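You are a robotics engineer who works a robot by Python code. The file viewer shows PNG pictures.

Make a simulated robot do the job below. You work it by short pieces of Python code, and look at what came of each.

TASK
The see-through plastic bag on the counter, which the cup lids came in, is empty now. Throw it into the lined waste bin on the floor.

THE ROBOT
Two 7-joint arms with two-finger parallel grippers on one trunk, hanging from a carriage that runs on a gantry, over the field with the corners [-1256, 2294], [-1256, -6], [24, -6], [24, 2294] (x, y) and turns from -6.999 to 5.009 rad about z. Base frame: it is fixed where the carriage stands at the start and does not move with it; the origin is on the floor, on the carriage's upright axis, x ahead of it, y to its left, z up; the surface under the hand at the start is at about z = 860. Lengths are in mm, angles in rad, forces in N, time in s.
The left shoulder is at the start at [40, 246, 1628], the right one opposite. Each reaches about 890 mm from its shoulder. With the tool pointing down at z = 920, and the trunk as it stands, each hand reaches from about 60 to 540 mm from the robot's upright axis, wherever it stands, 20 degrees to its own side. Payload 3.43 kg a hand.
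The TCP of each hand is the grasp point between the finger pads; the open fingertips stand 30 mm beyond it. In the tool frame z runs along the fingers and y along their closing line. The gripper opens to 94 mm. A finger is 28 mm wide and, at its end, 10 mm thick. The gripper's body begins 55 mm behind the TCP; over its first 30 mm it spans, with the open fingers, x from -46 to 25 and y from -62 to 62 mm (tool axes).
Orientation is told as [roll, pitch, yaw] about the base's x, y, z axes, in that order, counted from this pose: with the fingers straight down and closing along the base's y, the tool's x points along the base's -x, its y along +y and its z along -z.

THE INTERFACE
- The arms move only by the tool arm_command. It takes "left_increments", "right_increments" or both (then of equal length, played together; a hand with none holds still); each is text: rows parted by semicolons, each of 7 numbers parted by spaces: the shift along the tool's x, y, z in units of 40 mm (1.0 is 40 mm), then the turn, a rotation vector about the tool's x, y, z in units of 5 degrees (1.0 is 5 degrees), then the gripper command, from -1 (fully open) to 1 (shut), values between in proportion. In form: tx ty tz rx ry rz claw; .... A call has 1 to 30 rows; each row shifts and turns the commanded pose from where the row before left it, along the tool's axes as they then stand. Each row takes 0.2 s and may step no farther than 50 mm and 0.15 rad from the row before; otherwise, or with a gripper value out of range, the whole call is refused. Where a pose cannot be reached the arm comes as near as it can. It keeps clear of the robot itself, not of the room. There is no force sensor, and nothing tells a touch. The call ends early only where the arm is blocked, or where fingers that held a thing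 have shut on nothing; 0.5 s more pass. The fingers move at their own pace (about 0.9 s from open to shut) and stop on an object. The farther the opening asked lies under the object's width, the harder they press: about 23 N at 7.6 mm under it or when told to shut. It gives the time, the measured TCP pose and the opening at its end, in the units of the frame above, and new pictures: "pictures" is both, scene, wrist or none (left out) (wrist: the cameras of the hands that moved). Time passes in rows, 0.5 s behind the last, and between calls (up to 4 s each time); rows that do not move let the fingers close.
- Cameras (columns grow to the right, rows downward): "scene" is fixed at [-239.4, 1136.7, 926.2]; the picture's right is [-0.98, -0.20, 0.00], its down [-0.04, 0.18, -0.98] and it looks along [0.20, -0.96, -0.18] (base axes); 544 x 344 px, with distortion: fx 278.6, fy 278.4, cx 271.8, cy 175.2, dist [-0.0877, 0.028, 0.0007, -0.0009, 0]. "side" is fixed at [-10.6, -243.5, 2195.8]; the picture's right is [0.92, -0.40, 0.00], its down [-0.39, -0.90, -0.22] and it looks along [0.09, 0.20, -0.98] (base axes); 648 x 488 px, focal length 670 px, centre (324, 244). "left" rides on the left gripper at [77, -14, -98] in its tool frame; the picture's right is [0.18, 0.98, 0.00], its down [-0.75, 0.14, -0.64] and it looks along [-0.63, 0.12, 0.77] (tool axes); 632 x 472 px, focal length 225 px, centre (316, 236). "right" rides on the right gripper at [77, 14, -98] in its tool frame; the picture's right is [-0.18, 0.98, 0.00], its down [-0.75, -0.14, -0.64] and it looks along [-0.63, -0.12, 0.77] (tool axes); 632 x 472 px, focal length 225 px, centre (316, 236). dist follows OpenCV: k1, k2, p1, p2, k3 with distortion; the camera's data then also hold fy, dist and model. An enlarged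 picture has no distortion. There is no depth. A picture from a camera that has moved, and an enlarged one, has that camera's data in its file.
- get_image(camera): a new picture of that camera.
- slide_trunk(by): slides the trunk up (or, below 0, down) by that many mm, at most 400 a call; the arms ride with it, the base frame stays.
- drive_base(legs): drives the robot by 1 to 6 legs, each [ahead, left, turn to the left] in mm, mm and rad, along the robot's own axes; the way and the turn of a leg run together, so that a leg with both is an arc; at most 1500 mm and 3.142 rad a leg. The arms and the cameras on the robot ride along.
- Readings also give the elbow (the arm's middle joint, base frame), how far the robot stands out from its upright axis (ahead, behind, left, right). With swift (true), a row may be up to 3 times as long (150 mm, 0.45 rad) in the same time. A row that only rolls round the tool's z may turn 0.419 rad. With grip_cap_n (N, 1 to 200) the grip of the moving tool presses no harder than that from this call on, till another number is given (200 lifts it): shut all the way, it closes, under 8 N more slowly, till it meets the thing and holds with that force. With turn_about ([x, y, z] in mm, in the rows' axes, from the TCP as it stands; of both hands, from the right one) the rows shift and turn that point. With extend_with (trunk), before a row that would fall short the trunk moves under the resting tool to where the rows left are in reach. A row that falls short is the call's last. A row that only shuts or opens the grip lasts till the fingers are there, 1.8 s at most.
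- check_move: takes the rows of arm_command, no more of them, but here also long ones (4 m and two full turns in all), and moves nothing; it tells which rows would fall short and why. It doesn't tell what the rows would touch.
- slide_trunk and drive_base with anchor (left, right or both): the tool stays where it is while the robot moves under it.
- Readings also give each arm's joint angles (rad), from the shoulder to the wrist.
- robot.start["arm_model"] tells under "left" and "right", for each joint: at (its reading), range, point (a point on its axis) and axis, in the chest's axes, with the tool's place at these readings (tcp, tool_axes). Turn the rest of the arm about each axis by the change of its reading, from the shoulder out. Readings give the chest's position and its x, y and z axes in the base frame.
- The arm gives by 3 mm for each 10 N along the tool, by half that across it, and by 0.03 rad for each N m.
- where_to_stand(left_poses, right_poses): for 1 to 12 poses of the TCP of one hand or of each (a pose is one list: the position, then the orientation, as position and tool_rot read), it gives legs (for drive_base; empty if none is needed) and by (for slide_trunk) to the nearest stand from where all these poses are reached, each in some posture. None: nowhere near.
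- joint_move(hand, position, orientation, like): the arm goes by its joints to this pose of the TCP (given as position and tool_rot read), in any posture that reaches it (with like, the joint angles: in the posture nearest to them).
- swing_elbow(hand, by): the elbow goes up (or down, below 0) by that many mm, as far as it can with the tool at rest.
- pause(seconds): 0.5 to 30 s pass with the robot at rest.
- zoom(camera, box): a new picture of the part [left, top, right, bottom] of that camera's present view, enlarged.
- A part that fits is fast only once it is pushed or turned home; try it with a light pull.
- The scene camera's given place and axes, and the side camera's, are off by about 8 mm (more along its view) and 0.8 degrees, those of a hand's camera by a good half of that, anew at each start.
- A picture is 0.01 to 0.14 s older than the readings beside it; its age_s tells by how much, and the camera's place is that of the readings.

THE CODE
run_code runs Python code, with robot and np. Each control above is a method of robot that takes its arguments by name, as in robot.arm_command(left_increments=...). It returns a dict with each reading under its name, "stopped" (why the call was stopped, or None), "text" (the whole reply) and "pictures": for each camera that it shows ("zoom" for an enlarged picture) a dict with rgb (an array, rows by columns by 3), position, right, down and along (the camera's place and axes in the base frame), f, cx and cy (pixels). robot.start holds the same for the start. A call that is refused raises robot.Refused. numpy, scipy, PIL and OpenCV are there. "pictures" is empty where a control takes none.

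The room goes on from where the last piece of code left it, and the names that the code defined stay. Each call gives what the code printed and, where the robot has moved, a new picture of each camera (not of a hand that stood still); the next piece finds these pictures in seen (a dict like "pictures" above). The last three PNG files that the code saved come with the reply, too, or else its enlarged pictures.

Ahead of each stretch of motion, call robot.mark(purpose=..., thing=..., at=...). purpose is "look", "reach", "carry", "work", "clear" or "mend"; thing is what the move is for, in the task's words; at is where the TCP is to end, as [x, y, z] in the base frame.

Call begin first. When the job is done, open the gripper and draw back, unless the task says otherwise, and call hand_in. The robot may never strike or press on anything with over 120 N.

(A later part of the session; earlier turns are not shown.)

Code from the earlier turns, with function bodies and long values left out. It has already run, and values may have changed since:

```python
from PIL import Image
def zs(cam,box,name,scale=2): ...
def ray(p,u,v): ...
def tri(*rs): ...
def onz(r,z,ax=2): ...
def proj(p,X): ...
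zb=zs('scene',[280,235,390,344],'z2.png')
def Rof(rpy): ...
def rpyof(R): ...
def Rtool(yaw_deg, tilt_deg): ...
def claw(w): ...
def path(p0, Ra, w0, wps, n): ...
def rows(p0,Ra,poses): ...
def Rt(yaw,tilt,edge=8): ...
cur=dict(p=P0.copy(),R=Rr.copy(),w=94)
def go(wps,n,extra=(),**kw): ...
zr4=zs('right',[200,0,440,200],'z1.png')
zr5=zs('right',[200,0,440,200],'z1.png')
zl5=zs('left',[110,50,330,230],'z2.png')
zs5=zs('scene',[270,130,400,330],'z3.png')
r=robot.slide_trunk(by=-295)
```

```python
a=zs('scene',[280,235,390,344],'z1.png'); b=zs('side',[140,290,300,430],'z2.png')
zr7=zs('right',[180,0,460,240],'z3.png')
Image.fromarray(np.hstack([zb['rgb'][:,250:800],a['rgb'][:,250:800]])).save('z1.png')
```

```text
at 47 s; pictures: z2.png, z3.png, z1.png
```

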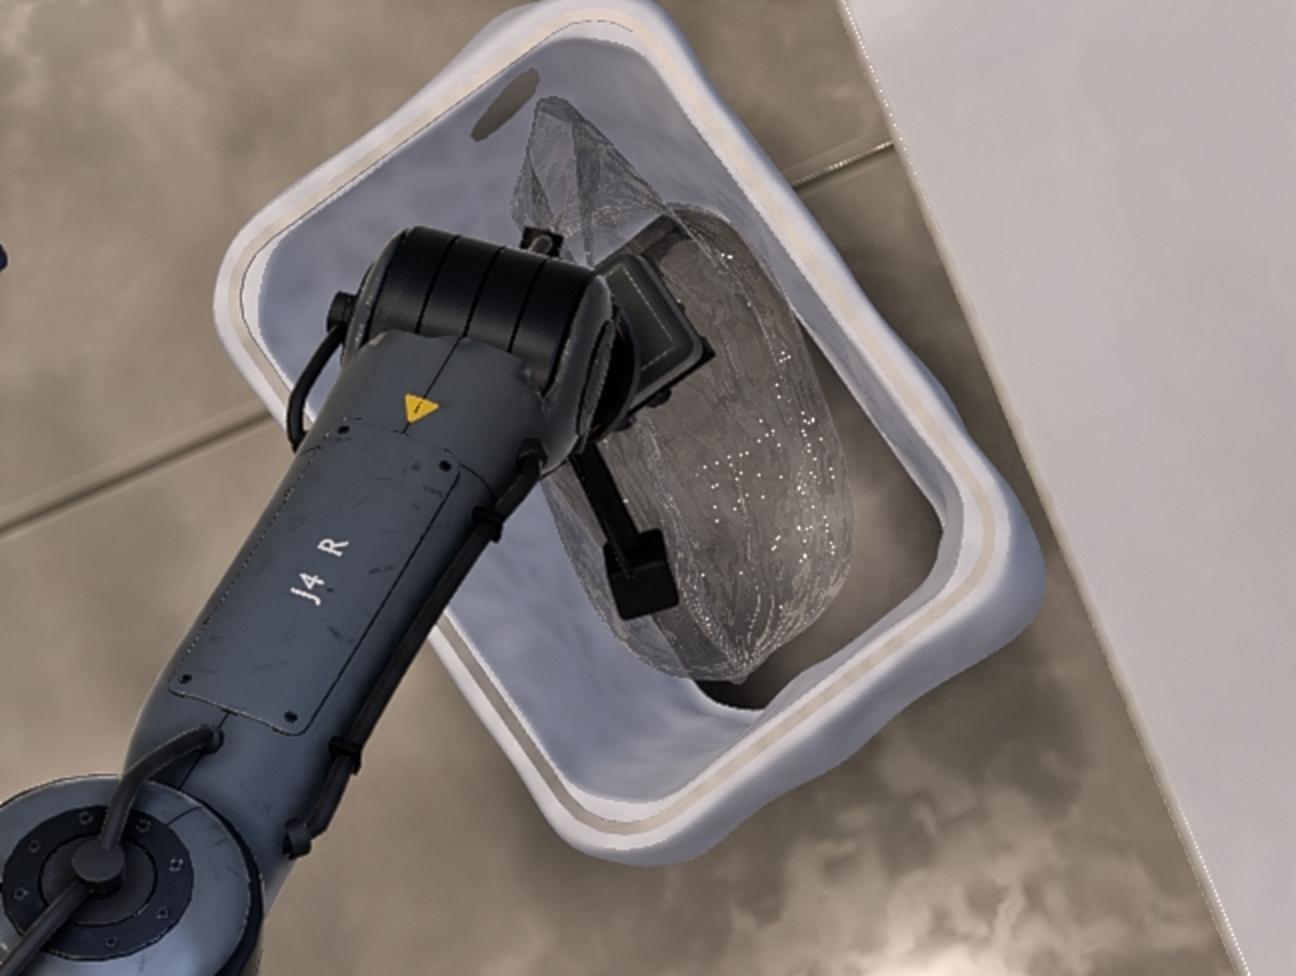

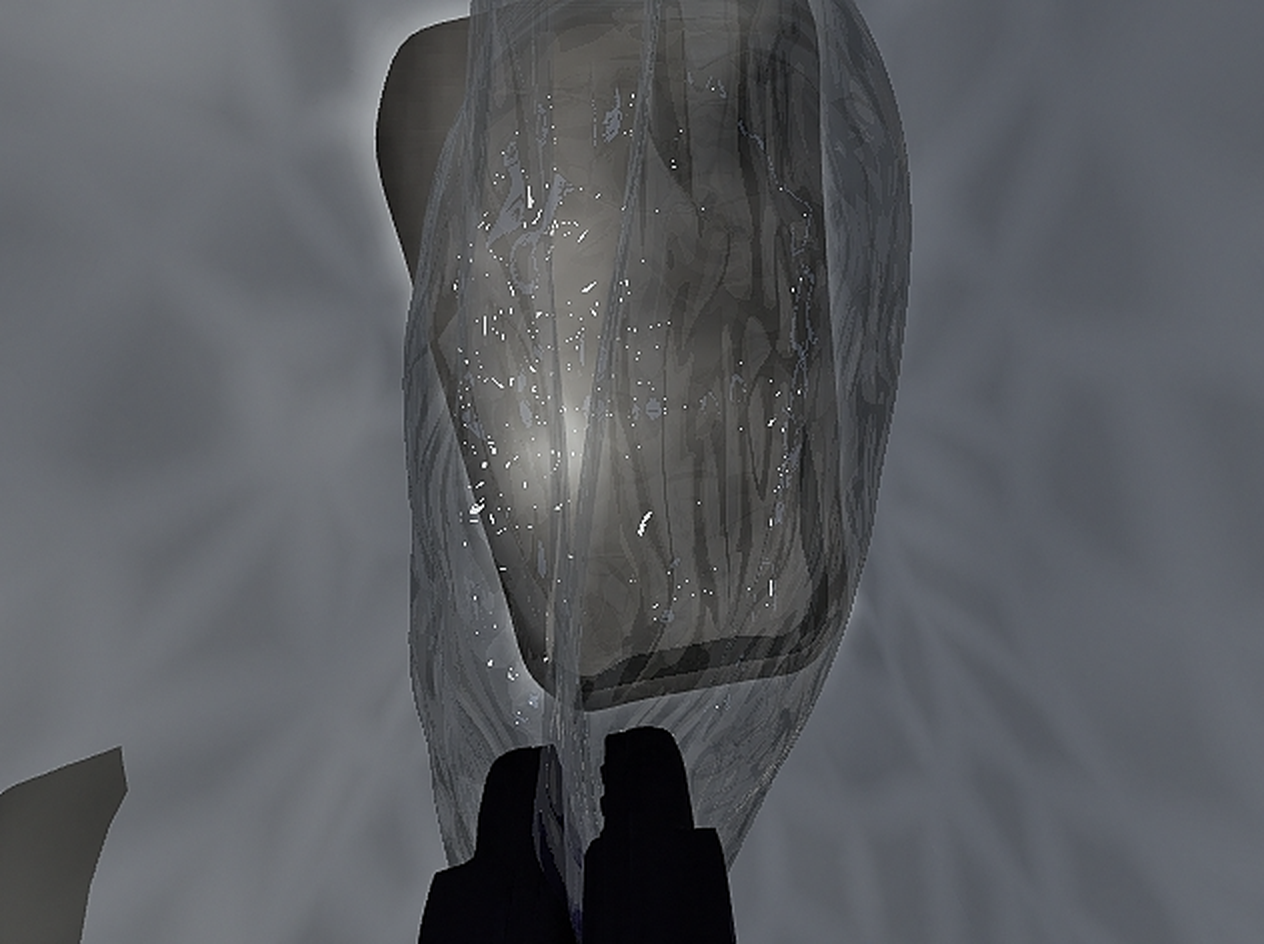

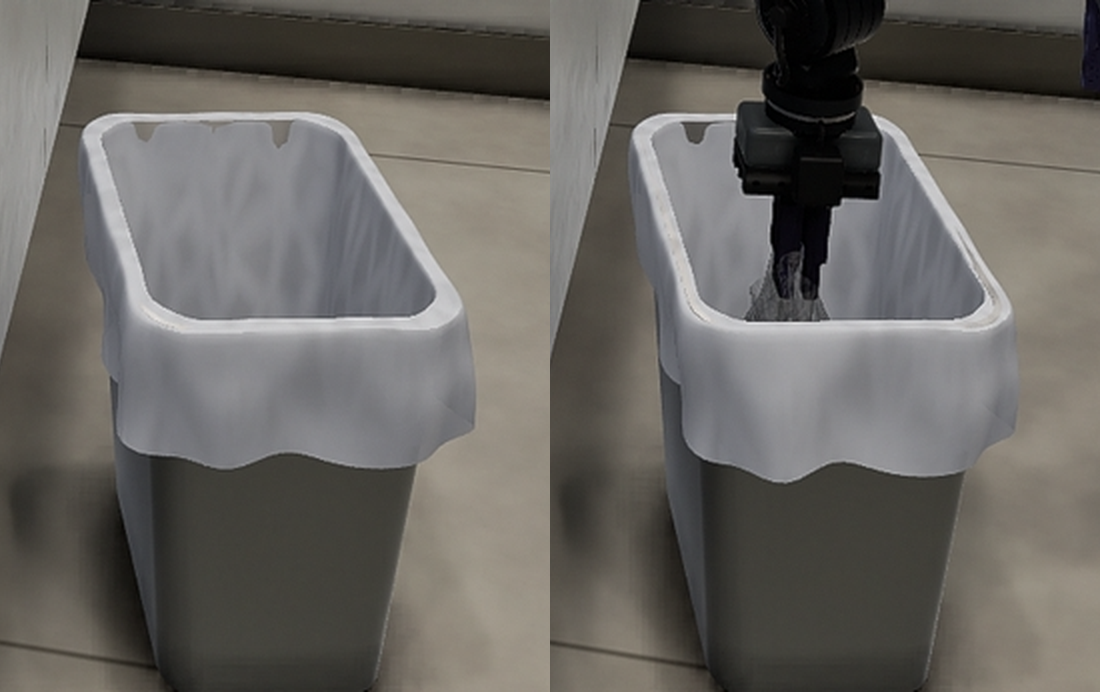

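```python
cur['p']=cur['p']+[0,0,-295]
wps=[([-253,10,258],cur['R'],0)]
t=robot.check_move(right_increments=rows(cur['p'],cur['R'],path(cur['p'],cur['R'],0,wps,3)))['text'];print(t)
if 'every row' in t:
    robot.mark(purpose='carry',thing='see-through plastic bag',at=[-253,10,258])
    r=go(wps,3)
    robot.mark(purpose='clear',thing='see-through plastic bag',at=[-253,10,258])
    r=robot.arm_command(right_increments='0 0 0 0 0 0 -1'); cur['w']=94; print(r['text'])
    a=zs('scene',[280,235,390,344],'z1.png'); b=zs('side',[140,280,300,420],'z2.png')
```

```text
every row is in reach
clock: 52.5
left_position: [-434.2, 178.1, 499.0]
left_tool_rot: [-0.001, 0.0, 0.002]
left_grip_width: 93.8
left_joint angles: [-0.424, 0.119, -0.265, 2.307, -0.01, -1.868, 0.3]
left_elbow: [-770.0, 280.8, 610.6]
right_position: [-251.5, 9.4, 258.6]
right_tool_rot: [-0.041, 0.004, 1.774]
right_grip_width: 6.0
right_joint angles: [0.874, -0.274, -2.135, 0.372, -0.803, -0.005, 0.646]
right_elbow: [-426.7, -130.5, 716.2]
right joints allow a turn about the tool's z of: [4.014, -4.014]
trunk travel left (down, up): [-87.0, 694.0]
robot x, y, heading: [-702.1, 3.6, 0.0]
stands out: [499.0, 145.0, 341.0, 317.0]
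chest position: [-700.3, 0.5, 933.2]
chest axes: [[1.0, 0.0017, 0.0001], [-0.0017, 1.0, 0.0001], [-0.0001, -0.0001, 1.0]]
clock: 53.9
left_position: [-434.4, 177.9, 498.9]
left_tool_rot: [-0.001, 0.0, 0.002]
left_grip_width: 93.8
left_joint angles: [-0.426, 0.119, -0.264, 2.307, -0.01, -1.868, 0.3]
left_elbow: [-771.4, 281.3, 615.4]
right_position: [-251.9, 9.4, 258.4]
right_tool_rot: [-0.041, 0.004, 1.774]
right_grip_width: 94.2
right_joint angles: [0.873, -0.274, -2.135, 0.372, -0.803, -0.005, 0.646]
right_elbow: [-427.0, -125.3, 718.3]
right joints allow a turn about the tool's z of: [4.014, -4.014]
trunk travel left (down, up): [-87.0, 694.0]
robot x, y, heading: [-702.1, 3.6, 0.0]
stands out: [513.0, 145.0, 341.0, 317.0]
chest position: [-700.4, 0.4, 933.2]
chest axes: [[1.0, 0.0017, 0.0], [-0.0017, 1.0, 0.0], [0.0, 0.0, 1.0]]
at 54 s; pictures: scene, right, side, z1.png, z2.png
```

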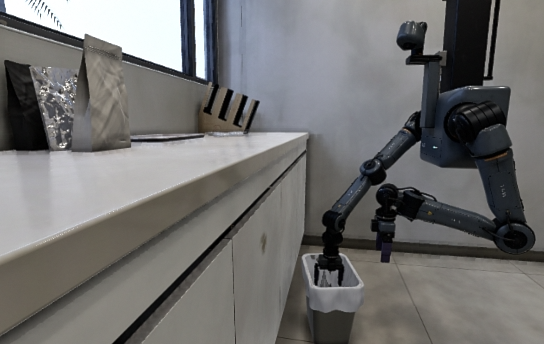

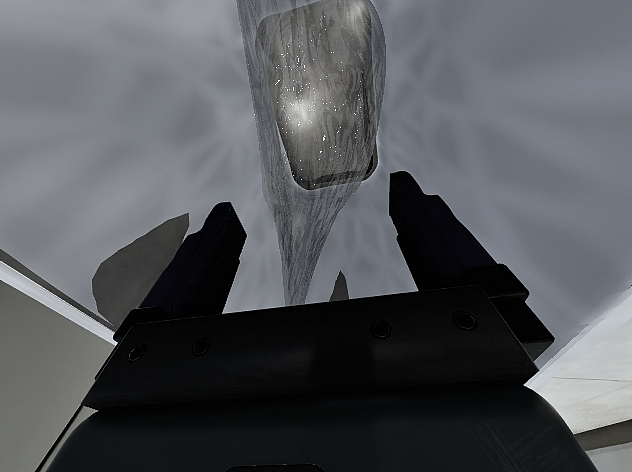

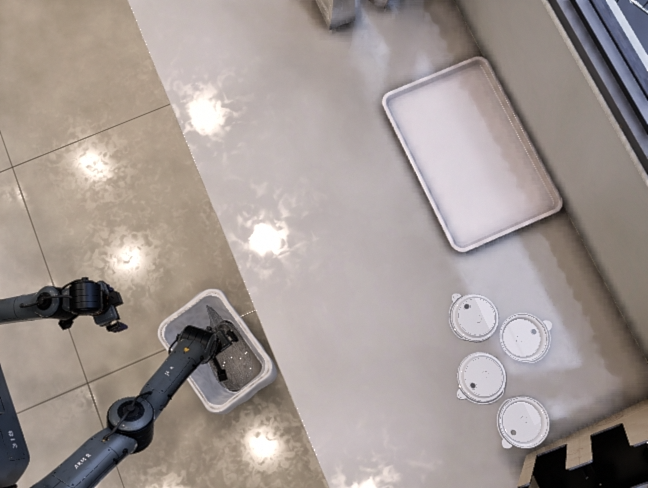

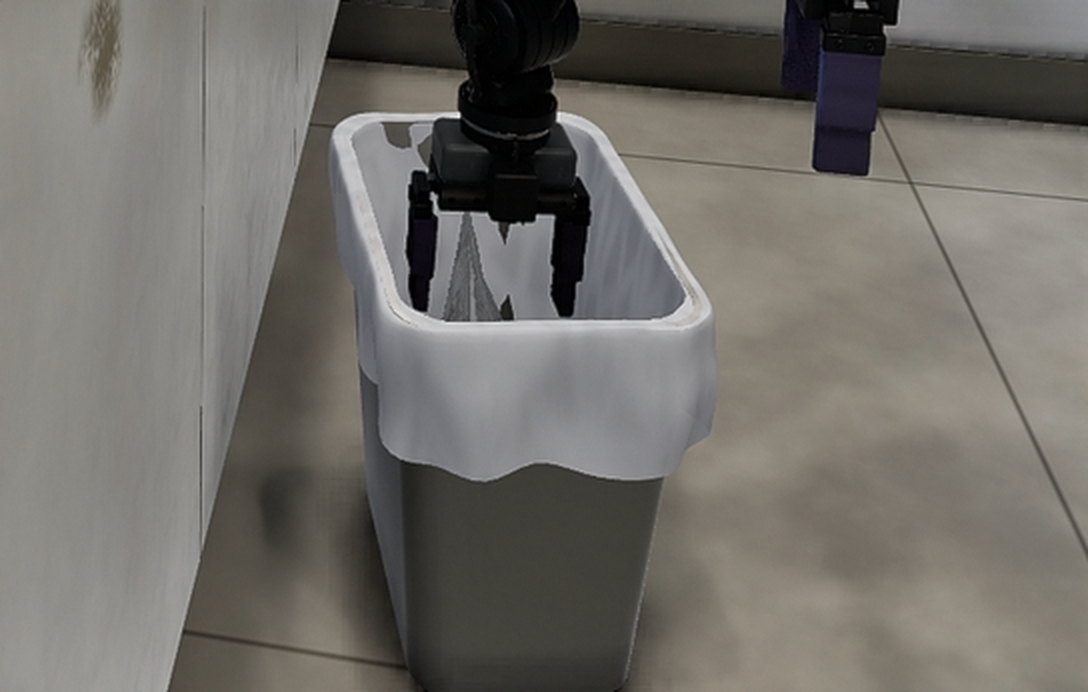

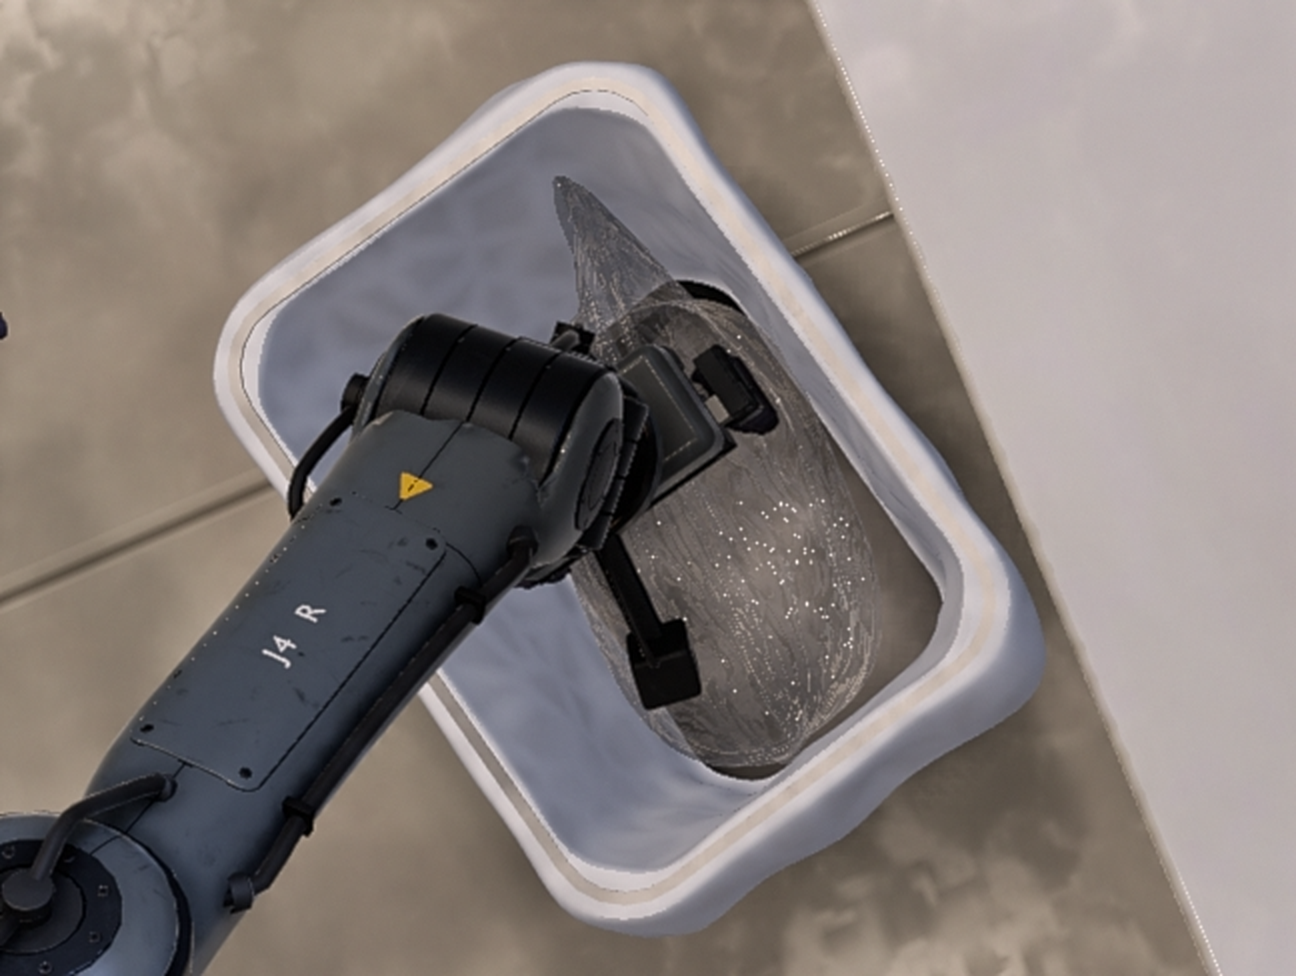

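```python
robot.mark(purpose='clear',thing='see-through plastic bag',at=[-252,9,558])
r=robot.slide_trunk(by=300); print(r['text'])
a=zs('scene',[280,235,390,344],'z1.png'); b=zs('side',[140,280,300,420],'z2.png'); c=zs('left',[110,50,330,230],'z3.png')
```

```text
clock: 58.4
left_position: [-433.9, 177.3, 798.2]
left_tool_rot: [-0.001, 0.0, 0.002]
left_grip_width: 93.8
left_joint angles: [-0.426, 0.12, -0.265, 2.307, -0.01, -1.866, 0.3]
left_elbow: [-773.7, 279.6, 911.9]
right_position: [-251.7, 8.9, 558.6]
right_tool_rot: [-0.043, 0.001, 1.778]
right_grip_width: 94.2
right_joint angles: [0.881, -0.265, -2.152, 0.396, -0.794, 0.0, 0.667]
right_elbow: [-426.8, -127.5, 1016.1]
trunk travel left (down, up): [-387.0, 394.0]
robot x, y, heading: [-702.1, 3.6, 0.0]
stands out: [513.0, 145.0, 341.0, 317.0]
chest position: [-702.0, 0.2, 1232.3]
chest axes: [[1.0, 0.0016, 0.0], [-0.0016, 1.0, -0.0002], [0.0, 0.0002, 1.0]]
at 58 s; pictures: scene, right, left, side, z1.png, z2.png, z3.png
```

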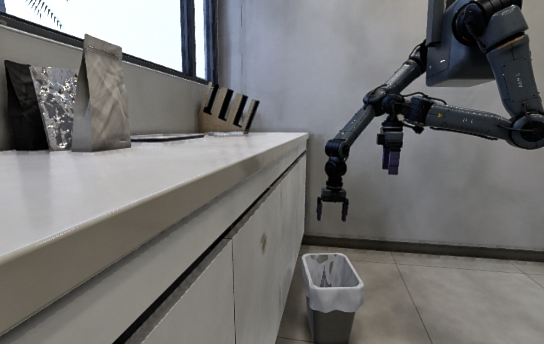

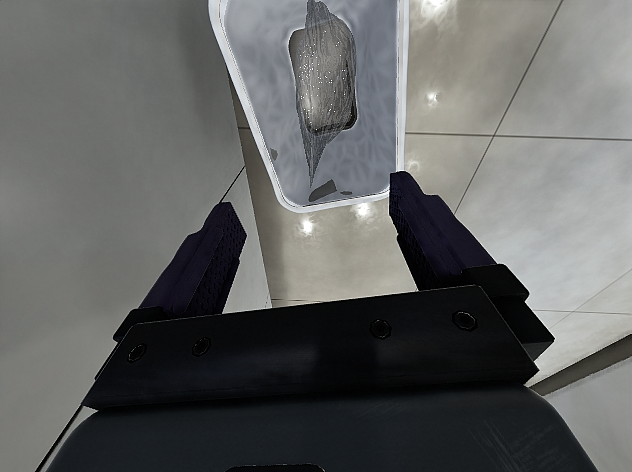

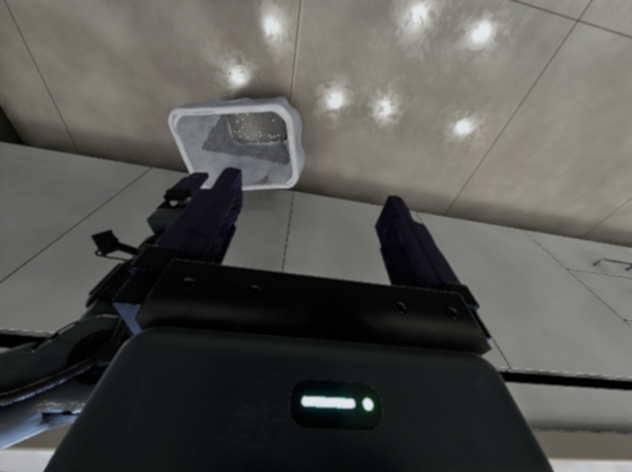

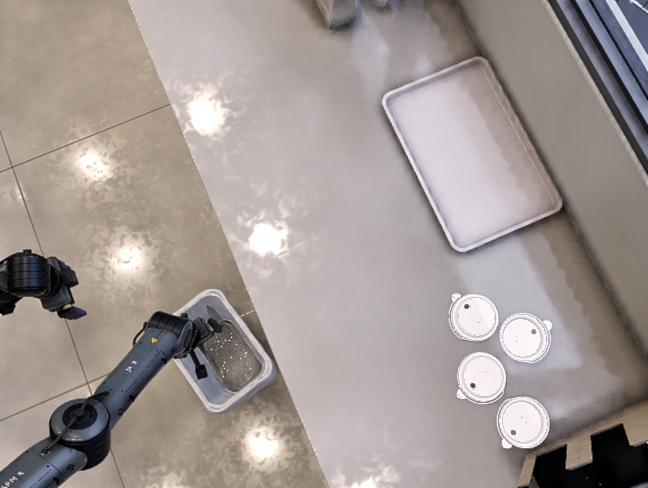

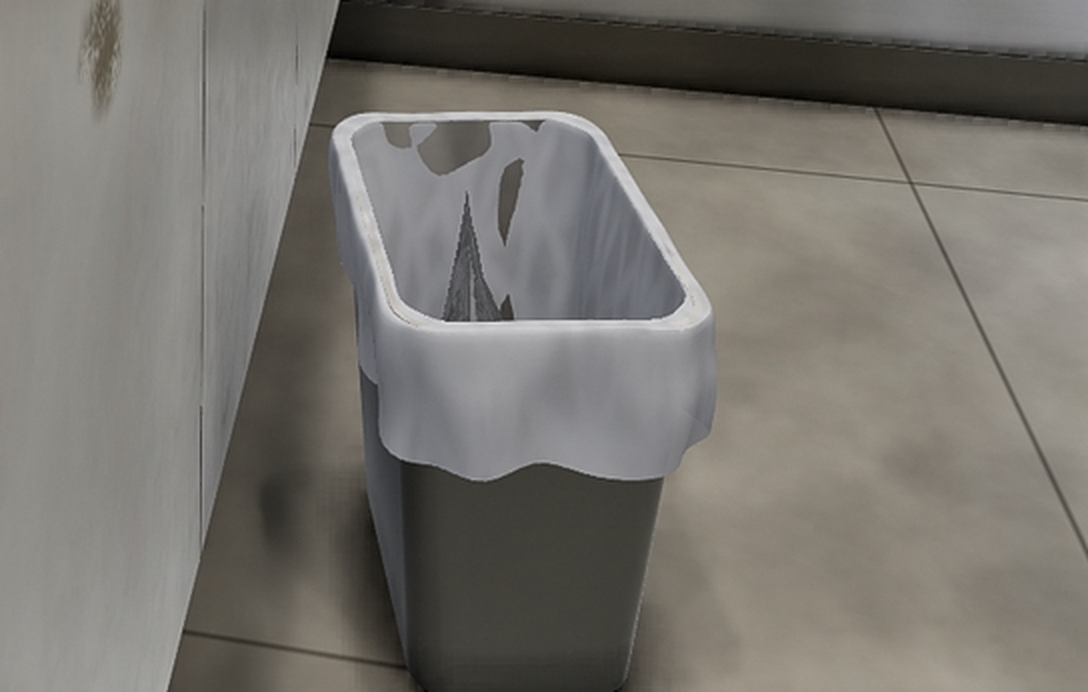

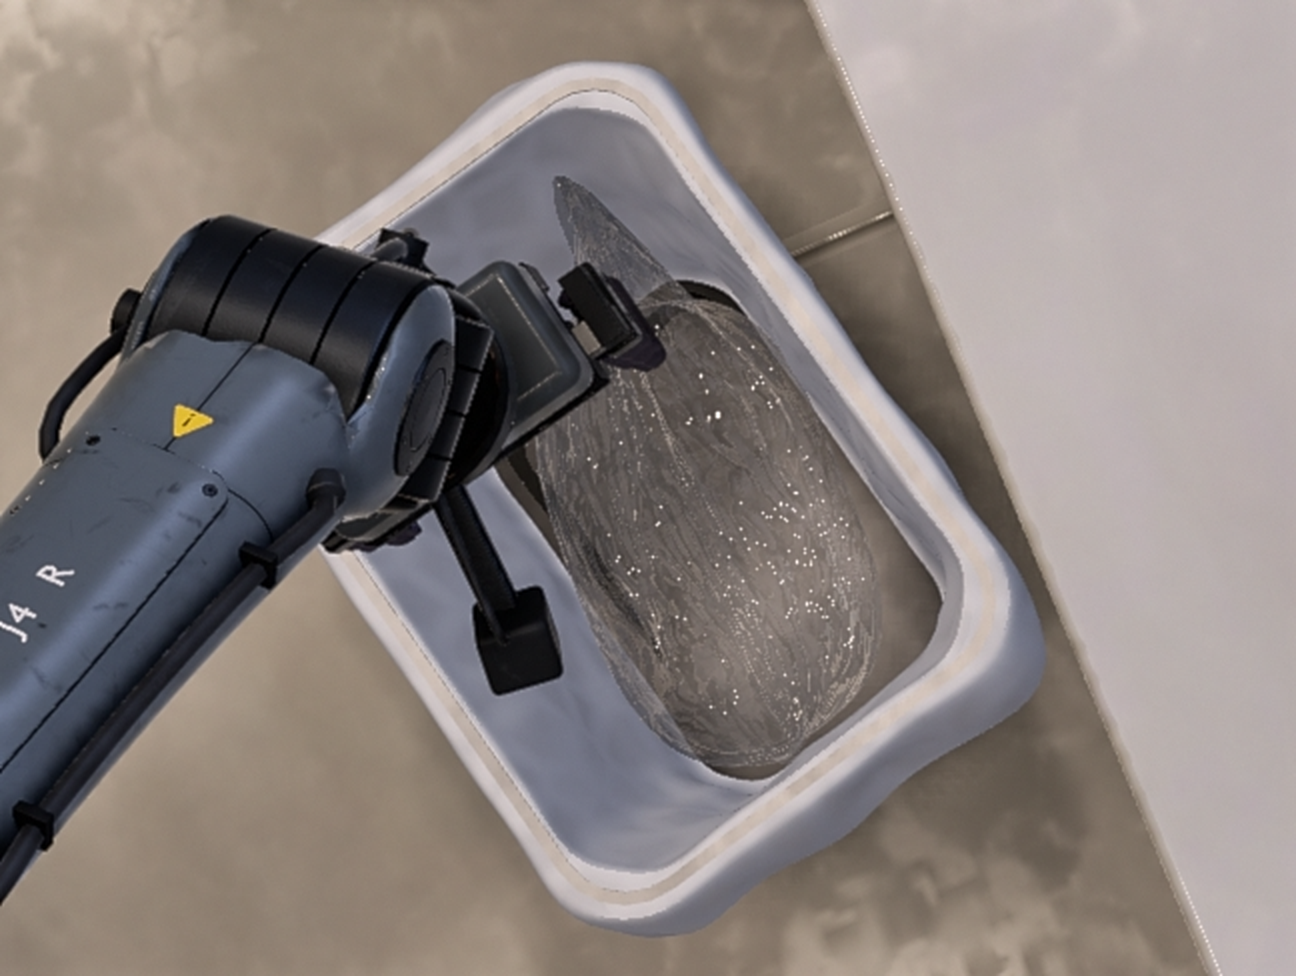

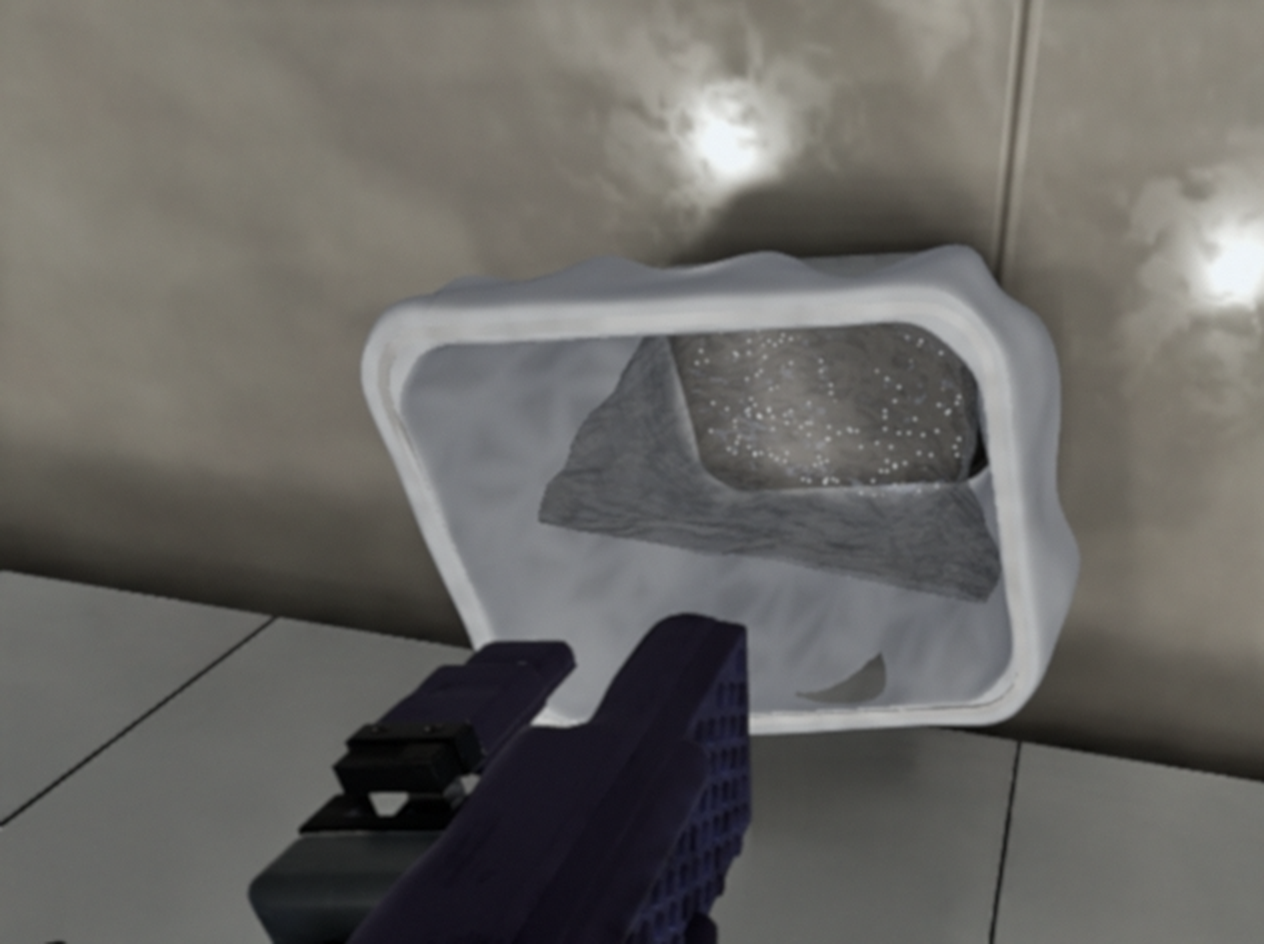

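```python
print(tri(ray(c,987,600),ray(seen['right'],310,188)),tri(ray(c,540,519),ray(a,467,192)))
```

```text
(array([-236.1,  133.1,  271.6]), [6.7, 6.7]) (array([-238.5, -109.5,  255.8]), [2.7, 2.7])
at 58 s; pictures: none, as the robot has not moved
```

Request:
hand_in()

```text
Handed in.
```

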